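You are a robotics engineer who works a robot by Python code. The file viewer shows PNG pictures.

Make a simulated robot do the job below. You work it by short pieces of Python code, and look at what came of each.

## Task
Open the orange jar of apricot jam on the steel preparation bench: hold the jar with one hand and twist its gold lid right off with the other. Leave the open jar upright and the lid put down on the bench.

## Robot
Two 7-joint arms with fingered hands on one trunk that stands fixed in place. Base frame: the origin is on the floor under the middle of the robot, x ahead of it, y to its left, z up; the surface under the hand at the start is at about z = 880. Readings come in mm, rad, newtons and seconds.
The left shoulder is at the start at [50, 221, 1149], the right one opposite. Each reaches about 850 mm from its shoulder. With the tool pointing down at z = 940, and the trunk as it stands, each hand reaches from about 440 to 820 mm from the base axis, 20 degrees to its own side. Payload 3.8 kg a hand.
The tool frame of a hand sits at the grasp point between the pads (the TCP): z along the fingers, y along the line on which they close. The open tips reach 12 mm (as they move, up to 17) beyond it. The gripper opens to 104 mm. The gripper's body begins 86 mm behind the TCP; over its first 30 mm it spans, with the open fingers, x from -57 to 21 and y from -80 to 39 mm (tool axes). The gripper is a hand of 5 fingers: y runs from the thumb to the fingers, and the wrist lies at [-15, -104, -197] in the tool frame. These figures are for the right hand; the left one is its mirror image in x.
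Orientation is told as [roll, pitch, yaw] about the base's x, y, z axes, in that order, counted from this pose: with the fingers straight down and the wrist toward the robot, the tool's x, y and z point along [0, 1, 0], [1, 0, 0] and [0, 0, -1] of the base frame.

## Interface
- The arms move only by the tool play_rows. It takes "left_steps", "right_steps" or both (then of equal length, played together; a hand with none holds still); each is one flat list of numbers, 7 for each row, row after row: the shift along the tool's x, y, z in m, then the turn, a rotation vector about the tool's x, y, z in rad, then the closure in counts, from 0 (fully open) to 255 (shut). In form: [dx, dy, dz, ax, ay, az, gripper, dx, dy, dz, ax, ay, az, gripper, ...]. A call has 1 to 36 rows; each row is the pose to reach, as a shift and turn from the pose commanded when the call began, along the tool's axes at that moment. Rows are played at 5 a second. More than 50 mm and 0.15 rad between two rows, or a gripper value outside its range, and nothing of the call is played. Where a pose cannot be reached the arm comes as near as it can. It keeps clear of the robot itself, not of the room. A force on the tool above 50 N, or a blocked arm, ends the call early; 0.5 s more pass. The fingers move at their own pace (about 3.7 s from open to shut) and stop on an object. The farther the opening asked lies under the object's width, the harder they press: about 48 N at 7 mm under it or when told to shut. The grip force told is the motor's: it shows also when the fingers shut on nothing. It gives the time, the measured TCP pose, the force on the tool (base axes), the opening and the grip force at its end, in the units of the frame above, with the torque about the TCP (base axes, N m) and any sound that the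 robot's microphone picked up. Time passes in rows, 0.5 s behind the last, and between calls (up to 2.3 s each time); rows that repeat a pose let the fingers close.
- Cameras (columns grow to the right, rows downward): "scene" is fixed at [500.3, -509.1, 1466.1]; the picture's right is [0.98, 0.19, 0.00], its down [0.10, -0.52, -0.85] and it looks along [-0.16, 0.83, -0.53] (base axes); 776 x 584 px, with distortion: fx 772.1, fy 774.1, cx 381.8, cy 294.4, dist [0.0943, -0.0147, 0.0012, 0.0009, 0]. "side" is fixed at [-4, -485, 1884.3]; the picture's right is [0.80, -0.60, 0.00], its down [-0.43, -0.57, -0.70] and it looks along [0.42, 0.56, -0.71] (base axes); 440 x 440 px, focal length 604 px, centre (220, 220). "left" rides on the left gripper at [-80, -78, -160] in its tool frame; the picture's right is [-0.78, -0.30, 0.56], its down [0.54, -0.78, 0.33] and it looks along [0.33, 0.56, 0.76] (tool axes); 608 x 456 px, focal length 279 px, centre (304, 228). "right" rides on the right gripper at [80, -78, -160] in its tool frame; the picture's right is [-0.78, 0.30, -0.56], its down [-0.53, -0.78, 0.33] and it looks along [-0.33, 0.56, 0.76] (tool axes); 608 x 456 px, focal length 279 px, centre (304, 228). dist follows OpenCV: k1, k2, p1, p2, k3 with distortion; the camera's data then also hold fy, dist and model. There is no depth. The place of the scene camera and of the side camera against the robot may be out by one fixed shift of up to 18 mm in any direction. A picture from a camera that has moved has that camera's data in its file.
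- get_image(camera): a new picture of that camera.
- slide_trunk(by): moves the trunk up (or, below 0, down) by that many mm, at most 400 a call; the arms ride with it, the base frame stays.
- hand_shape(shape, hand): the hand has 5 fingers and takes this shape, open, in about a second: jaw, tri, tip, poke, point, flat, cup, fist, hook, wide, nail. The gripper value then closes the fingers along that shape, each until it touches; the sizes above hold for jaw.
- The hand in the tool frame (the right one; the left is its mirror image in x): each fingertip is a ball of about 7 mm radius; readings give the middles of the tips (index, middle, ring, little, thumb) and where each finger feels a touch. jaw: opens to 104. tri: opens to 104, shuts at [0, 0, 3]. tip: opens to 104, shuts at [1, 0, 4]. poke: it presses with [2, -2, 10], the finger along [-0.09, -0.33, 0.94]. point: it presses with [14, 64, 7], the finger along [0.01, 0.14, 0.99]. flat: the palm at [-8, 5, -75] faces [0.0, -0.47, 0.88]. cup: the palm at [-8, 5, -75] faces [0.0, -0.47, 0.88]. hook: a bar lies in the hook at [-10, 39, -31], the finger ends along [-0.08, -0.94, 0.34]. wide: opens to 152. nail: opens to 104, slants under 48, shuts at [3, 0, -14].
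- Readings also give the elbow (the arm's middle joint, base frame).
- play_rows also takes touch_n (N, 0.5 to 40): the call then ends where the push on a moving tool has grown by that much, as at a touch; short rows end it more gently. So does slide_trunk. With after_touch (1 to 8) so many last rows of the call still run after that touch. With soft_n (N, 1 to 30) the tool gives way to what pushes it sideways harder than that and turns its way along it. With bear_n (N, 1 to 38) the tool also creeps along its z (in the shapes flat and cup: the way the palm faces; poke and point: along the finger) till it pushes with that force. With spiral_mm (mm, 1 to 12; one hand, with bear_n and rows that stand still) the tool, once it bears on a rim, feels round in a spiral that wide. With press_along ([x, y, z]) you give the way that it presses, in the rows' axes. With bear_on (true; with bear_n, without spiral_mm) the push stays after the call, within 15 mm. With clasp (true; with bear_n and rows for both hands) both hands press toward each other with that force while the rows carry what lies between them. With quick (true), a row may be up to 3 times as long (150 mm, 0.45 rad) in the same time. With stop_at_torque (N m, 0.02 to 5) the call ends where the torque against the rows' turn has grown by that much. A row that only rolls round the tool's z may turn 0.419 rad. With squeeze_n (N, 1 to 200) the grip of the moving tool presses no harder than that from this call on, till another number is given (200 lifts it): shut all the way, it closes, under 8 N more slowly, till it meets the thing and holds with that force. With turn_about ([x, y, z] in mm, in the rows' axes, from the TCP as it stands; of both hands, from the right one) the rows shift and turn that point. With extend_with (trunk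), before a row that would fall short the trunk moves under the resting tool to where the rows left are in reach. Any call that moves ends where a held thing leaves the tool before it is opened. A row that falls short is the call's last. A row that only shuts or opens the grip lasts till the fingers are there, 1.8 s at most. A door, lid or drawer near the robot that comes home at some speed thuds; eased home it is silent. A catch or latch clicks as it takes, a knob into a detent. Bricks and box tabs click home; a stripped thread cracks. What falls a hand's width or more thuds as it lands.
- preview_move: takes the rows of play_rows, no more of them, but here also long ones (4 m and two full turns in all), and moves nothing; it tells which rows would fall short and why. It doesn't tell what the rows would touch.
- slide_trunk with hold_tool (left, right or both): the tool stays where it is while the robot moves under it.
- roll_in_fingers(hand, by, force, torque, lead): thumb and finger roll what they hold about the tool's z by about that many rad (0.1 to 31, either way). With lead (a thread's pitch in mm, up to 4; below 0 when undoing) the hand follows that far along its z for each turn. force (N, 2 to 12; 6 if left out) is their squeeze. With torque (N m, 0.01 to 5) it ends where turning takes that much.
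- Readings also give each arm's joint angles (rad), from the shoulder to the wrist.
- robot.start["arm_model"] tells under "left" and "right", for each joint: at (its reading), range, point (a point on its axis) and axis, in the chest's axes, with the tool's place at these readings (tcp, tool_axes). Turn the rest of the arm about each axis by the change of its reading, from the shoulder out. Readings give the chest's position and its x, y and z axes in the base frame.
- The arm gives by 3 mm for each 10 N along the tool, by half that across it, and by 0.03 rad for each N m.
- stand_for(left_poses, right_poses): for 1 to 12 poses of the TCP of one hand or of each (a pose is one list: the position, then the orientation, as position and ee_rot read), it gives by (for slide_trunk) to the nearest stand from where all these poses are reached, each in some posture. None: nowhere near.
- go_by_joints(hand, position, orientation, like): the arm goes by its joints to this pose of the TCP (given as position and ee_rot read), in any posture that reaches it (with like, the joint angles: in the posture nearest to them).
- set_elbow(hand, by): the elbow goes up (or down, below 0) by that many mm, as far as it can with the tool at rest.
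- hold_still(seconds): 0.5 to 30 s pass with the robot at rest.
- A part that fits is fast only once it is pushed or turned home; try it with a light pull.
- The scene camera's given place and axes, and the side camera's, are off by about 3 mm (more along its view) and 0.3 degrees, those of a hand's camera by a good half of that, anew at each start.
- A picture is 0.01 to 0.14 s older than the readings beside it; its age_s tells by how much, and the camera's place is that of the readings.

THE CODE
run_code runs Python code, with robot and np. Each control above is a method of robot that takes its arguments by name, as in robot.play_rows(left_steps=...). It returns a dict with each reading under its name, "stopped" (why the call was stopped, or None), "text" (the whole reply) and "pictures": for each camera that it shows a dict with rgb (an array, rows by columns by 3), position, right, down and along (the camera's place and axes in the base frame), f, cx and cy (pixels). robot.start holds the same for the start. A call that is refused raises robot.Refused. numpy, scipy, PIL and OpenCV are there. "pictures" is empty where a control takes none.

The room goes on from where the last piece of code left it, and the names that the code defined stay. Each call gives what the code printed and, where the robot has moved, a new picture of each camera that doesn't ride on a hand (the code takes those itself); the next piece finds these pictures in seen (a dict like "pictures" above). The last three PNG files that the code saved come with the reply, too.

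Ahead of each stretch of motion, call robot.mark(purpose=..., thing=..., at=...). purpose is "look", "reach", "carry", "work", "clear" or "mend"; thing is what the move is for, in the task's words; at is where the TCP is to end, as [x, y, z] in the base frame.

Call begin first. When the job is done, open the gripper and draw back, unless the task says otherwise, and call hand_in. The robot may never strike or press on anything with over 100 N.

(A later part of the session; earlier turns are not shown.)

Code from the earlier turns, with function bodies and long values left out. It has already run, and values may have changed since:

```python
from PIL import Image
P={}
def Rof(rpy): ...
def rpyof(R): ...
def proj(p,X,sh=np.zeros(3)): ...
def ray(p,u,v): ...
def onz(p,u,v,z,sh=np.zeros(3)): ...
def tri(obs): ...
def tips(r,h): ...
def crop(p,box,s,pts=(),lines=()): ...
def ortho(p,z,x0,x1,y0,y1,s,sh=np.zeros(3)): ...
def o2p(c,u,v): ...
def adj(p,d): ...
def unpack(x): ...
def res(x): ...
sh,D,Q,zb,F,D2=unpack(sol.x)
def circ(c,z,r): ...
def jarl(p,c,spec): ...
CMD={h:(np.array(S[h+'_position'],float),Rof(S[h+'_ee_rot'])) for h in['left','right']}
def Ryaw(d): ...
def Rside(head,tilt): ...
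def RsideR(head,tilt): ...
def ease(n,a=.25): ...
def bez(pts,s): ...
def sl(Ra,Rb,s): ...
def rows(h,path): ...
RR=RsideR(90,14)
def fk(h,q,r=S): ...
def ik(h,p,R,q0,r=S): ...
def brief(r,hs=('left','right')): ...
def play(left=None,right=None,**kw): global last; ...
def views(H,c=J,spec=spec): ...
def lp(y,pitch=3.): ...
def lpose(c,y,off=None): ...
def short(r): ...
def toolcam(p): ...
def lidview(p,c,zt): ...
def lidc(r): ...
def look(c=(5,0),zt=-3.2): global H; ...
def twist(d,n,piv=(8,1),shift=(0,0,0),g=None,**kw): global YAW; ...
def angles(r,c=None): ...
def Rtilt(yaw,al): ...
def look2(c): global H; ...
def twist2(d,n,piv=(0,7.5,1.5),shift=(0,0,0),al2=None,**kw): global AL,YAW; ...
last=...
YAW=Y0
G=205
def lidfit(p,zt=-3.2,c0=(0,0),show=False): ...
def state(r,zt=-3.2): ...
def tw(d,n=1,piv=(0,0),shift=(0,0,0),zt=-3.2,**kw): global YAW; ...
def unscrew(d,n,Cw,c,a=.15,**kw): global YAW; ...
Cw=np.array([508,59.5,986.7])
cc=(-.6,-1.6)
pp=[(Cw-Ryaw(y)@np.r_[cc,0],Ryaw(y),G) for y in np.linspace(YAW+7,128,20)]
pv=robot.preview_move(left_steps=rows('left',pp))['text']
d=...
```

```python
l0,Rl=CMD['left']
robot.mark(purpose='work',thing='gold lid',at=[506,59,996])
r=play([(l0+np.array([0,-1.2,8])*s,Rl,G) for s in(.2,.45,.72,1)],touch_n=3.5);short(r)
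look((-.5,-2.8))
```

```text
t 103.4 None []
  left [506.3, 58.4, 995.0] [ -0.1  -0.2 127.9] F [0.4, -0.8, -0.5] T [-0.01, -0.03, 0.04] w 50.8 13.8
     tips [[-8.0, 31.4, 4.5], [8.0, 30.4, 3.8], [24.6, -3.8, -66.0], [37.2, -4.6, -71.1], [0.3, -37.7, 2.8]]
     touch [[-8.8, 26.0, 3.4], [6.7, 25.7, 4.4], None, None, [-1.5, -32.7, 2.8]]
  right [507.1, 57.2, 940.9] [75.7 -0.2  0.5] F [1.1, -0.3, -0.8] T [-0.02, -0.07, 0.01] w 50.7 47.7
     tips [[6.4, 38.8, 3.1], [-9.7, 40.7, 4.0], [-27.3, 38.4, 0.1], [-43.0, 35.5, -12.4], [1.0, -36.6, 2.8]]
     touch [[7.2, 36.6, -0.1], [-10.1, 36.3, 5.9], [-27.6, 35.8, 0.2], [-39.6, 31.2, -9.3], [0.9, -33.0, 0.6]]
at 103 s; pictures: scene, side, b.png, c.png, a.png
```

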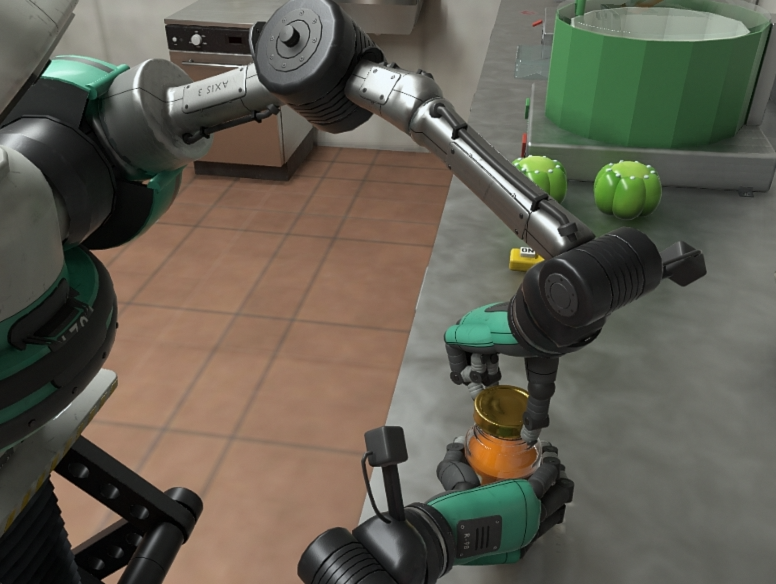

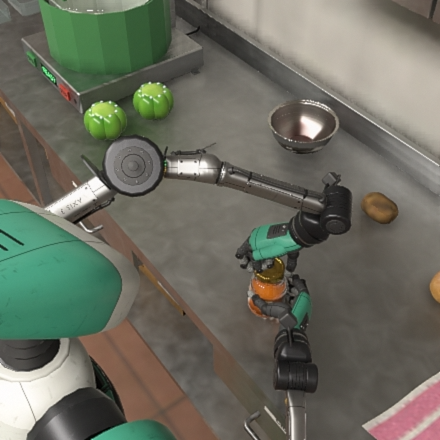

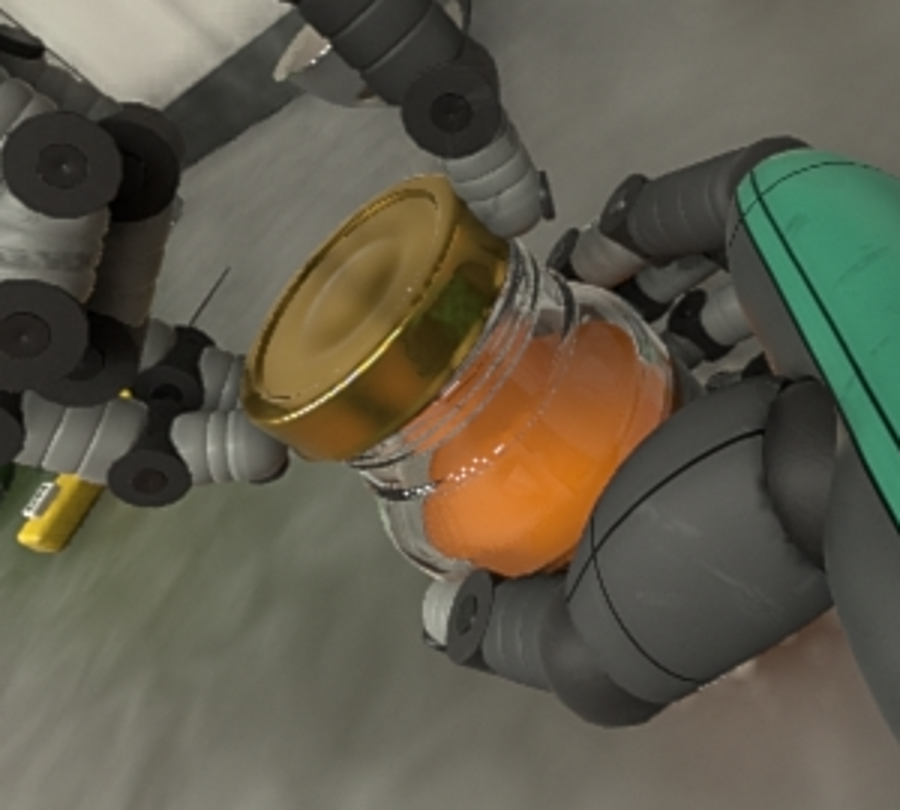

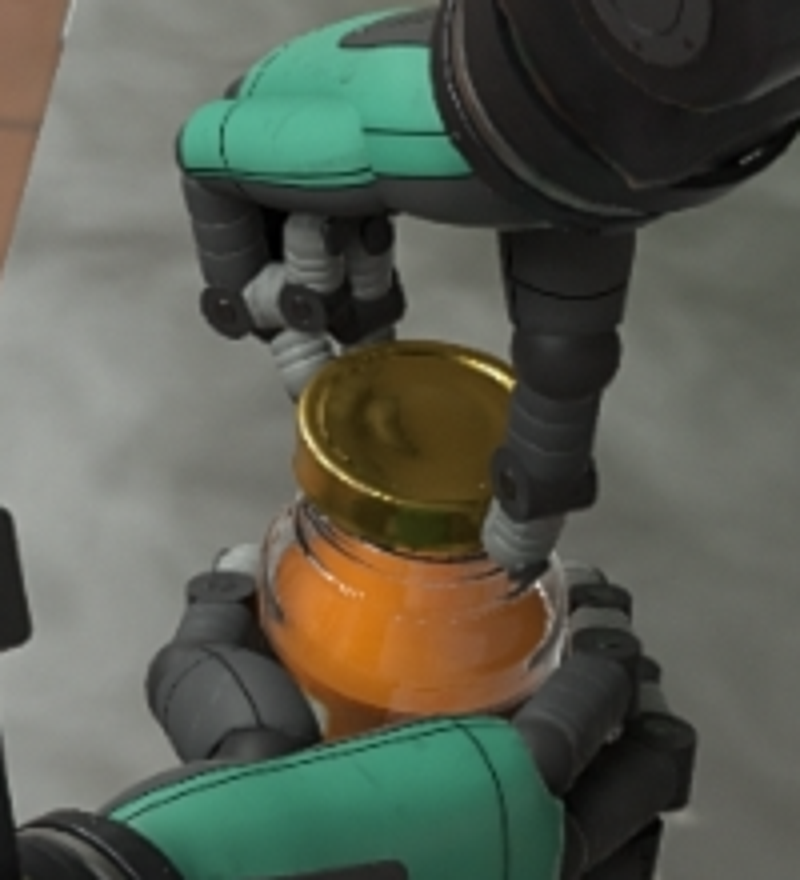

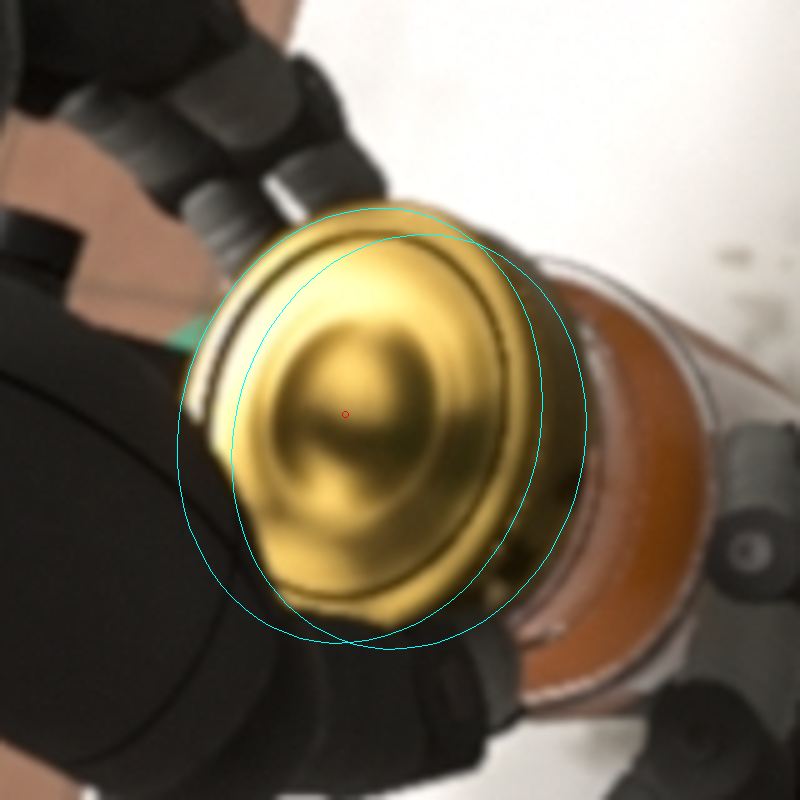

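```python
l0,Rl=CMD['left'];PL=np.array([540,205,905.]);YP=20
pl=[]
for s in ease(19,.22):
    p=bez([l0,l0+[0,0,55],[530,185,1060],PL+[0,0,90],PL],s)
    pl.append((p,Ryaw(128+(YP-128)*s),G))
print(np.array([p for p,_,_ in pl]).round().tolist())
pv=robot.preview_move(left_steps=rows('left',pl))['text'];print(pv)
if 'every row is in reach' in pv:
    robot.mark(purpose='carry',thing='gold lid',at=[540,205,895])
    r=play(pl);short(r)
    if not r['stopped']:
        r=play([(PL-[0,0,dz],Ryaw(YP),G) for dz in np.arange(2.5,20.1,2.5)],touch_n=2.5);brief(r,('left',))
    H={c:robot.get_image(camera=c)['pictures'][c] for c in('left','right','scene')}
    lidview(H['left'],(-.5,-2.8),-3.2).save('a.png');crop(H['right'],(100,130,420,400),3).save('b.png');crop(H['scene'],(400,300,620,520),4).save('c.png')
```

```text
[[507.0, 59.0, 998.0], [507.0, 60.0, 1003.0], [507.0, 63.0, 1011.0], [509.0, 70.0, 1020.0], [511.0, 82.0, 1028.0], [514.0, 96.0, 1033.0], [517.0, 112.0, 1035.0], [521.0, 129.0, 1035.0], [524.0, 144.0, 1031.0], [527.0, 159.0, 1024.0], [531.0, 172.0, 1014.0], [533.0, 183.0, 1002.0], [536.0, 192.0, 986.0], [538.0, 198.0, 969.0], [539.0, 202.0, 949.0], [540.0, 204.0, 930.0], [540.0, 205.0, 916.0], [540.0, 205.0, 908.0], [540.0, 205.0, 905.0]]
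every row is in reach
left fingertips at the last pose, as now bent (base frame): [[573.0, 207.0, 900.0], [567.0, 223.0, 900.0], [528.0, 226.0, 970.0], [523.0, 237.0, 975.0], [505.0, 191.0, 901.0]]
t 107.5 None []
  left [541.4, 205.9, 904.5] [ 0.1 -0.3 20. ] F [0.0, -0.1, -0.5] T [-0.02, -0.02, -0.04] w 50.7 13.8
     tips [[-9.5, 30.9, 3.5], [8.8, 31.3, 4.5], [24.6, -3.8, -66.0], [37.2, -4.6, -71.1], [-1.9, -37.5, 3.5]]
     touch [[-9.0, 25.7, 4.3], [6.6, 26.2, 4.5], None, None, [-0.8, -33.2, 3.8]]
  right [506.6, 57.8, 940.9] [75.7 -0.3  0.5] F [0.2, 0.3, 0.8] T [-0.09, -0.13, 0.02] w 49.9 48.0
     tips [[4.4, 39.3, 3.3], [-11.3, 39.7, 4.3], [-27.3, 38.4, 0.1], [-43.0, 35.5, -12.4], [0.4, -37.3, 3.2]]
     touch [[4.6, 35.5, -0.6], [-11.4, 36.1, 4.0], [-28.0, 34.1, -0.2], [-41.2, 31.1, -9.4], [-0.2, -33.3, 0.2]]
t 109.3 stopped: stopped in row 6 (left hand): the force on the tool changed by as much as was asked; the commanded pose now lies on the row's line, as far along as the tool got
  left_position: [541.0, 204.4, 892.4]
  left_ee_rot: [0.001, -0.006, 0.351]
  left_contact_force: [-1.0, -1.0, 0.6]
  left_wrist_torque: [0.0, 0.02, 0.0]
  left_gripper_width: 50.7
  left_grasp_force: 14.0
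  left_shape: tri
  left_fingertips: [[-9.5, 30.9, 3.5], [8.2, 30.6, 4.1], [24.6, -3.8, -66.0], [37.2, -4.6, -71.1], [0.2, -38.6, 3.3]]
  left_touch: [[-8.5, 26.5, 3.5], [7.0, 25.9, 4.3], -, -, [-1.1, -34.0, 2.7]]
  left_joint angles: [2.082, 0.852, -2.185, 1.965, 0.967, -1.145, 1.663]
  left_elbow: [254.0, 427.2, 1208.8]
  left joints allow a turn about the tool's z of: [0.873, -2.094]
  chest position: [9.8, -0.4, 1154.2]
  stopped in row 6 (left hand): the force on the tool changed by as much as was asked; the commanded pose now lies on the row's line, as far along as the tool got
at 109 s; pictures: scene, side, a.png, b.png, c.png
```

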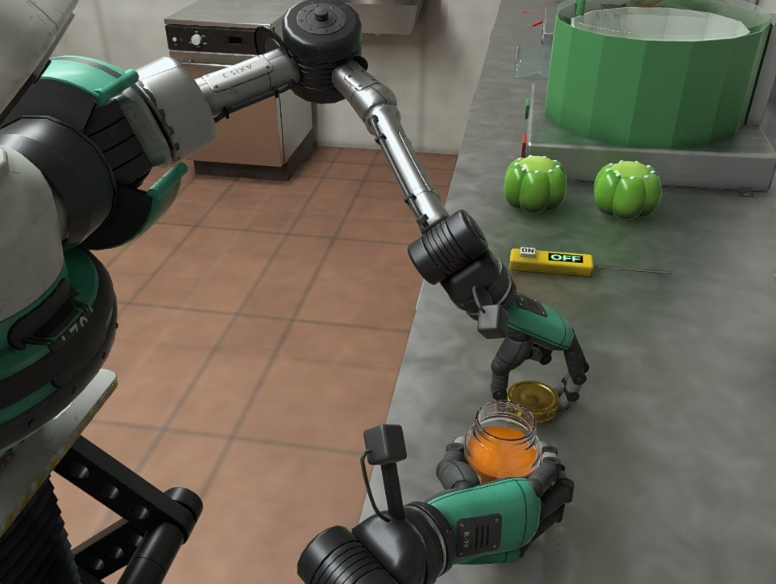

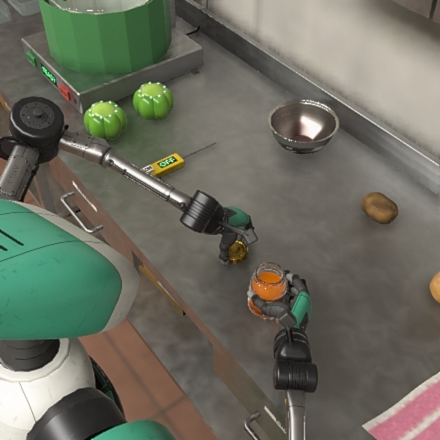

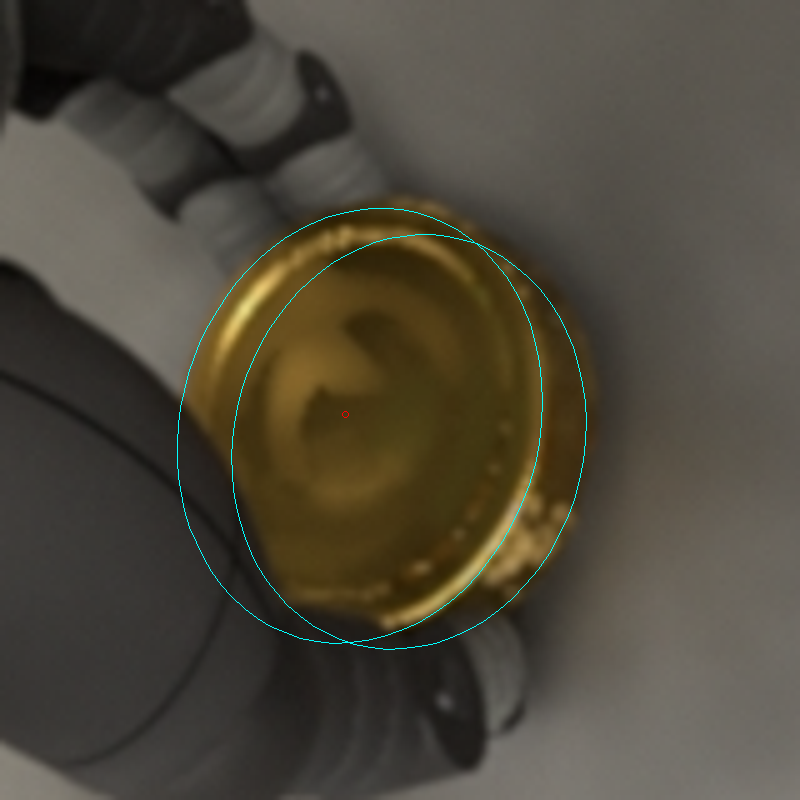

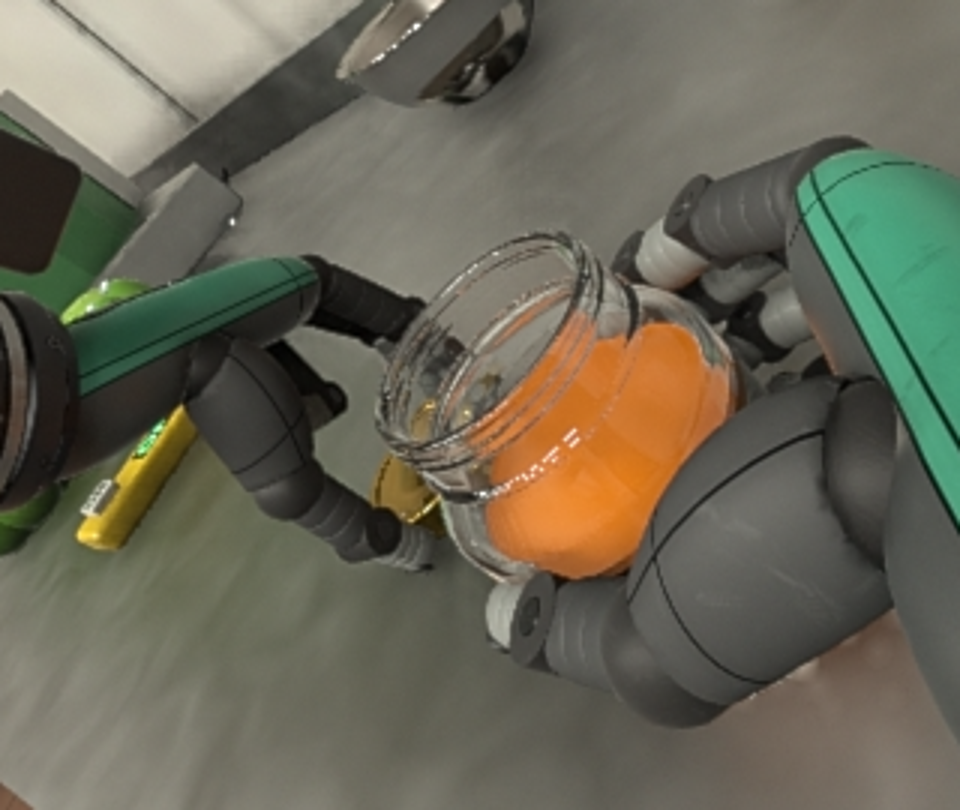

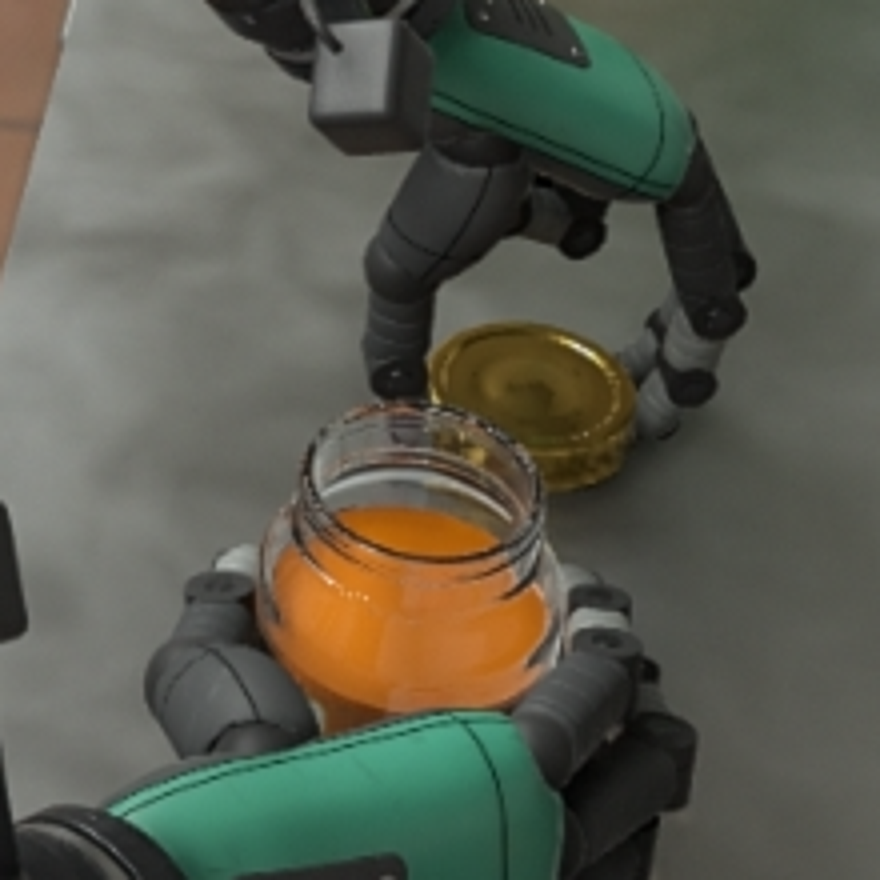

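```python
l0,Rl=CMD['left'];r0,Rr=CMD['right']
n=18
l1=np.array([520,275,1080.]);r1=r0-RR[:,2]*150+[0,0,70]
sL=np.r_[np.zeros(6),ease(12,.3)];sR=np.r_[np.zeros(8),ease(10,.3)]
pl=[(bez([l0,l0+[0,0,110],l1],s)+[0,0,min(1,.2*(i+1))],sl(Rl,Ryaw(5),s),max(0,112-18*i)) for i,s in enumerate(sL)]
pr=[(bez([r0,r0-RR[:,2]*110,r1],s),Rr,max(0,116-16*i)) for i,s in enumerate(sR)]
pv=robot.preview_move(left_steps=rows('left',pl),right_steps=rows('right',pr))['text'];print(pv)
if 'every row is in reach' in pv:
    robot.mark(purpose='clear',thing='gold lid and open jar',at=[520,275,1080])
    r=play(pl,pr);brief(r)
    H={c:robot.get_image(camera=c)['pictures'][c] for c in('left','right','scene','side')}
    Q2=adj(H['scene'],D2[0])
    crop(Q2,(420,350,600,540),5,lines=jarl(Q2,(508,59),[(984,27),(955,35.3),(886,35.3)])).save('a.png')
    Image.fromarray(np.hstack([H['left']['rgb'],H['right']['rgb']])).save('b.png')
    Image.fromarray(np.hstack([P['side']['rgb'],H['side']['rgb']])).resize((1760,880)).save('c.png')
```

```text
every row is in reach
left fingertips at the last pose, as now bent (base frame): [[552.0, 269.0, 1078.0], [550.0, 287.0, 1078.0], [515.0, 300.0, 1148.0], [513.0, 312.0, 1153.0], [483.0, 272.0, 1079.0]]
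right fingertips at the last pose, as now bent (base frame): [[547.0, -81.0, 1052.0], [548.0, -85.0, 1036.0], [547.0, -93.0, 1021.0], [543.0, -108.0, 1010.0], [471.0, -84.0, 1047.0]]
t 115.7 stopped: None
  left_position: [521.6, 275.0, 1080.8]
  left_ee_rot: [-0.004, -0.001, 0.085]
  left_contact_force: [-0.1, -0.6, 0.1]
  left_wrist_torque: [-0.02, -0.02, 0.01]
  left_gripper_width: 102.6
  left_grasp_force: 0.1
  left_shape: tri
  left_fingertips: [[-8.2, 59.2, 2.4], [8.8, 59.4, 4.3], [25.1, -7.0, -56.5], [35.6, -9.5, -62.5], [0.1, -60.0, 1.1]]
  left_joint angles: [2.438, 1.189, -2.018, 1.976, 1.414, -1.255, 0.885]
  left_elbow: [159.7, 479.9, 1227.9]
  right_position: [507.5, -87.9, 1048.9]
  right_ee_rot: [1.32, -0.004, 0.007]
  right_contact_force: [-0.3, -0.1, 0.1]
  right_wrist_torque: [0.0, 0.0, 0.0]
  right_gripper_width: 103.6
  right_grasp_force: 0.0
  right_shape: jaw
  right_fingertips: [[5.7, 57.6, 3.2], [-11.2, 59.9, 4.1], [-26.9, 59.0, 0.2], [-43.2, 57.0, -18.7], [0.0, -59.3, 1.4]]
  right_joint angles: [0.738, 1.162, -0.689, 2.079, -1.372, 0.363, -2.25]
  right_elbow: [142.9, -482.8, 1056.0]
  left joints allow a turn about the tool's z of: [2.443, -2.443]
  right joints allow a turn about the tool's z of: [6.283, 0.0]
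  chest position: [10.1, -0.4, 1154.2]
at 116 s; pictures: scene, side, a.png, b.png, c.png
```

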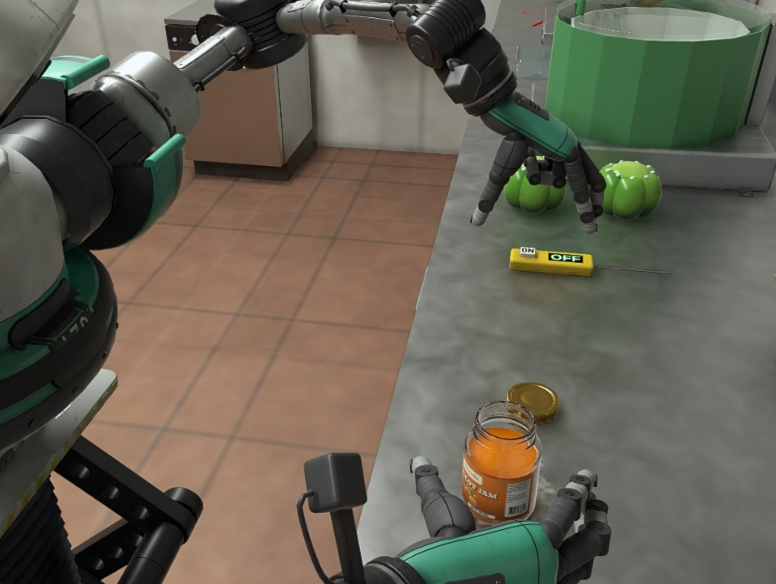

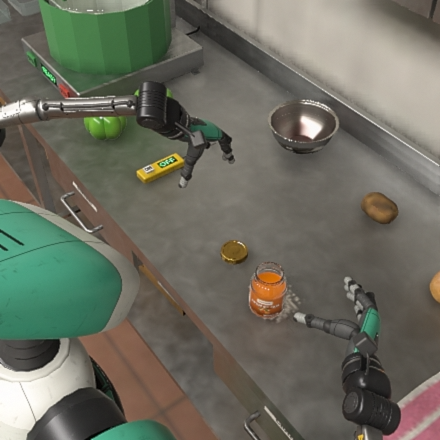

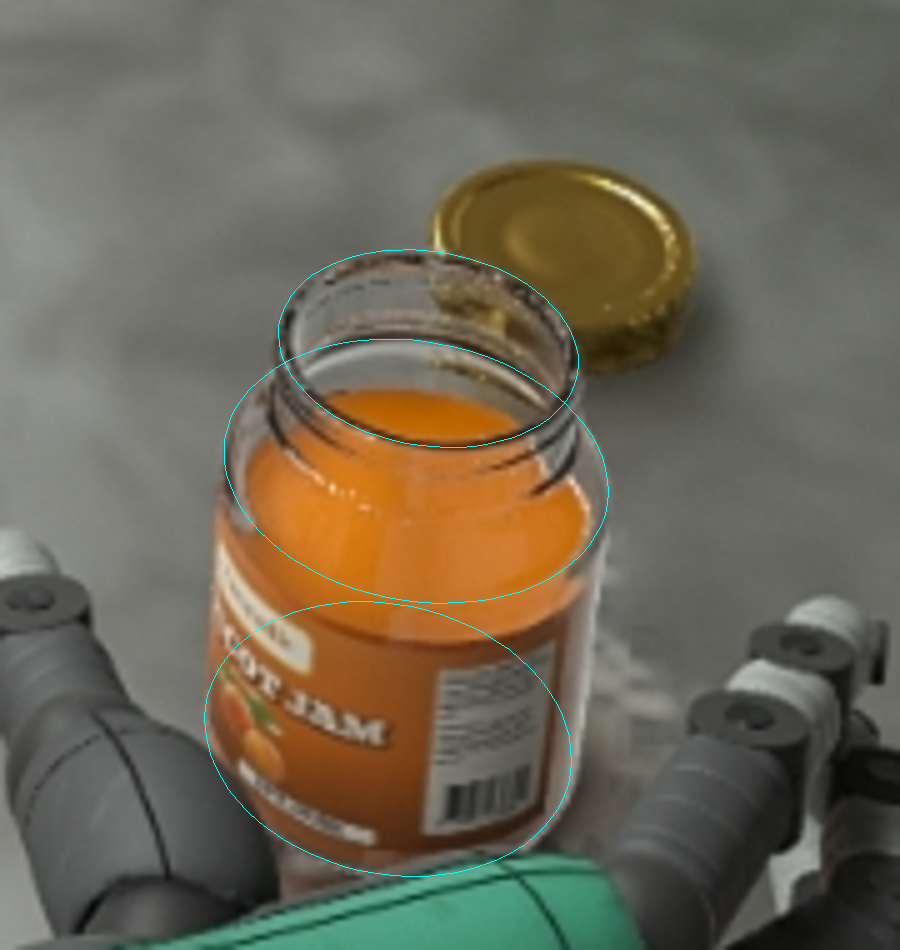

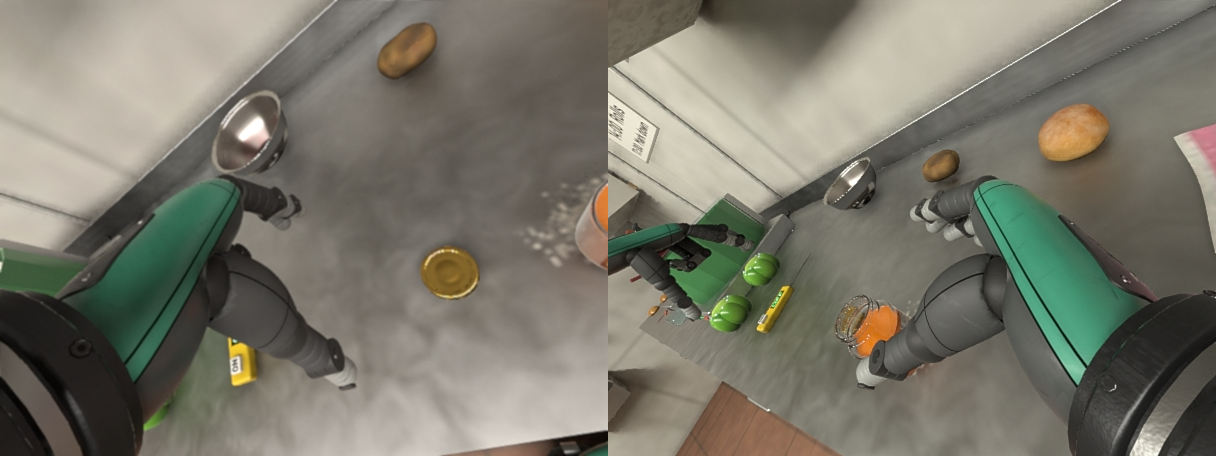

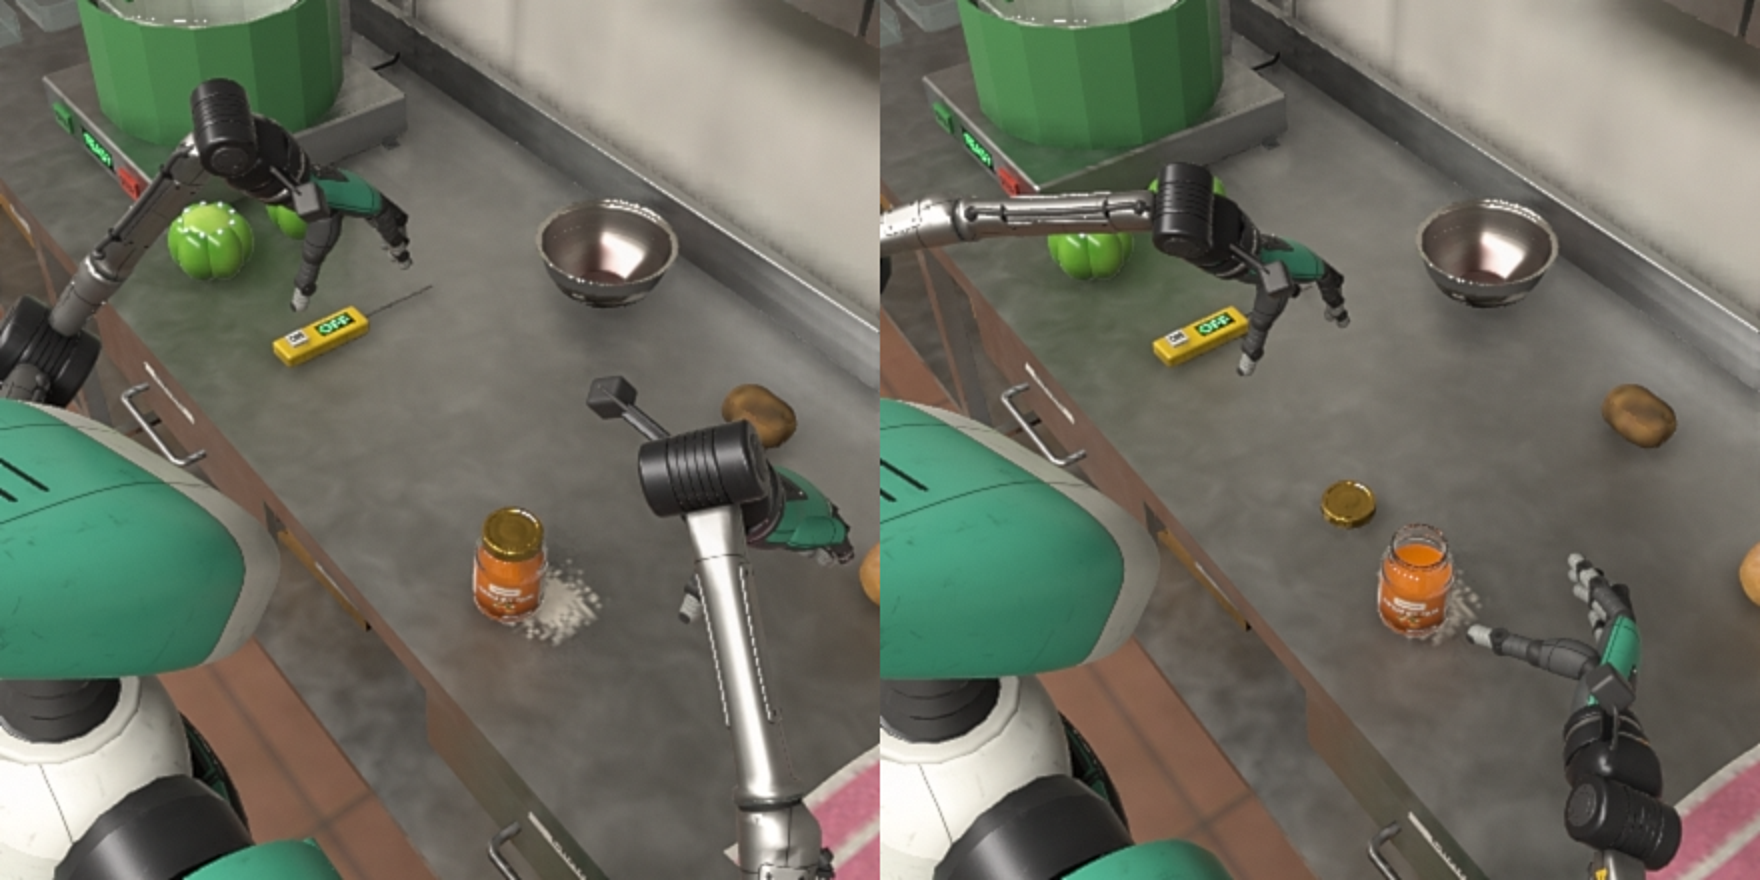

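Request:
hand_in()

```text
Handed in.
```

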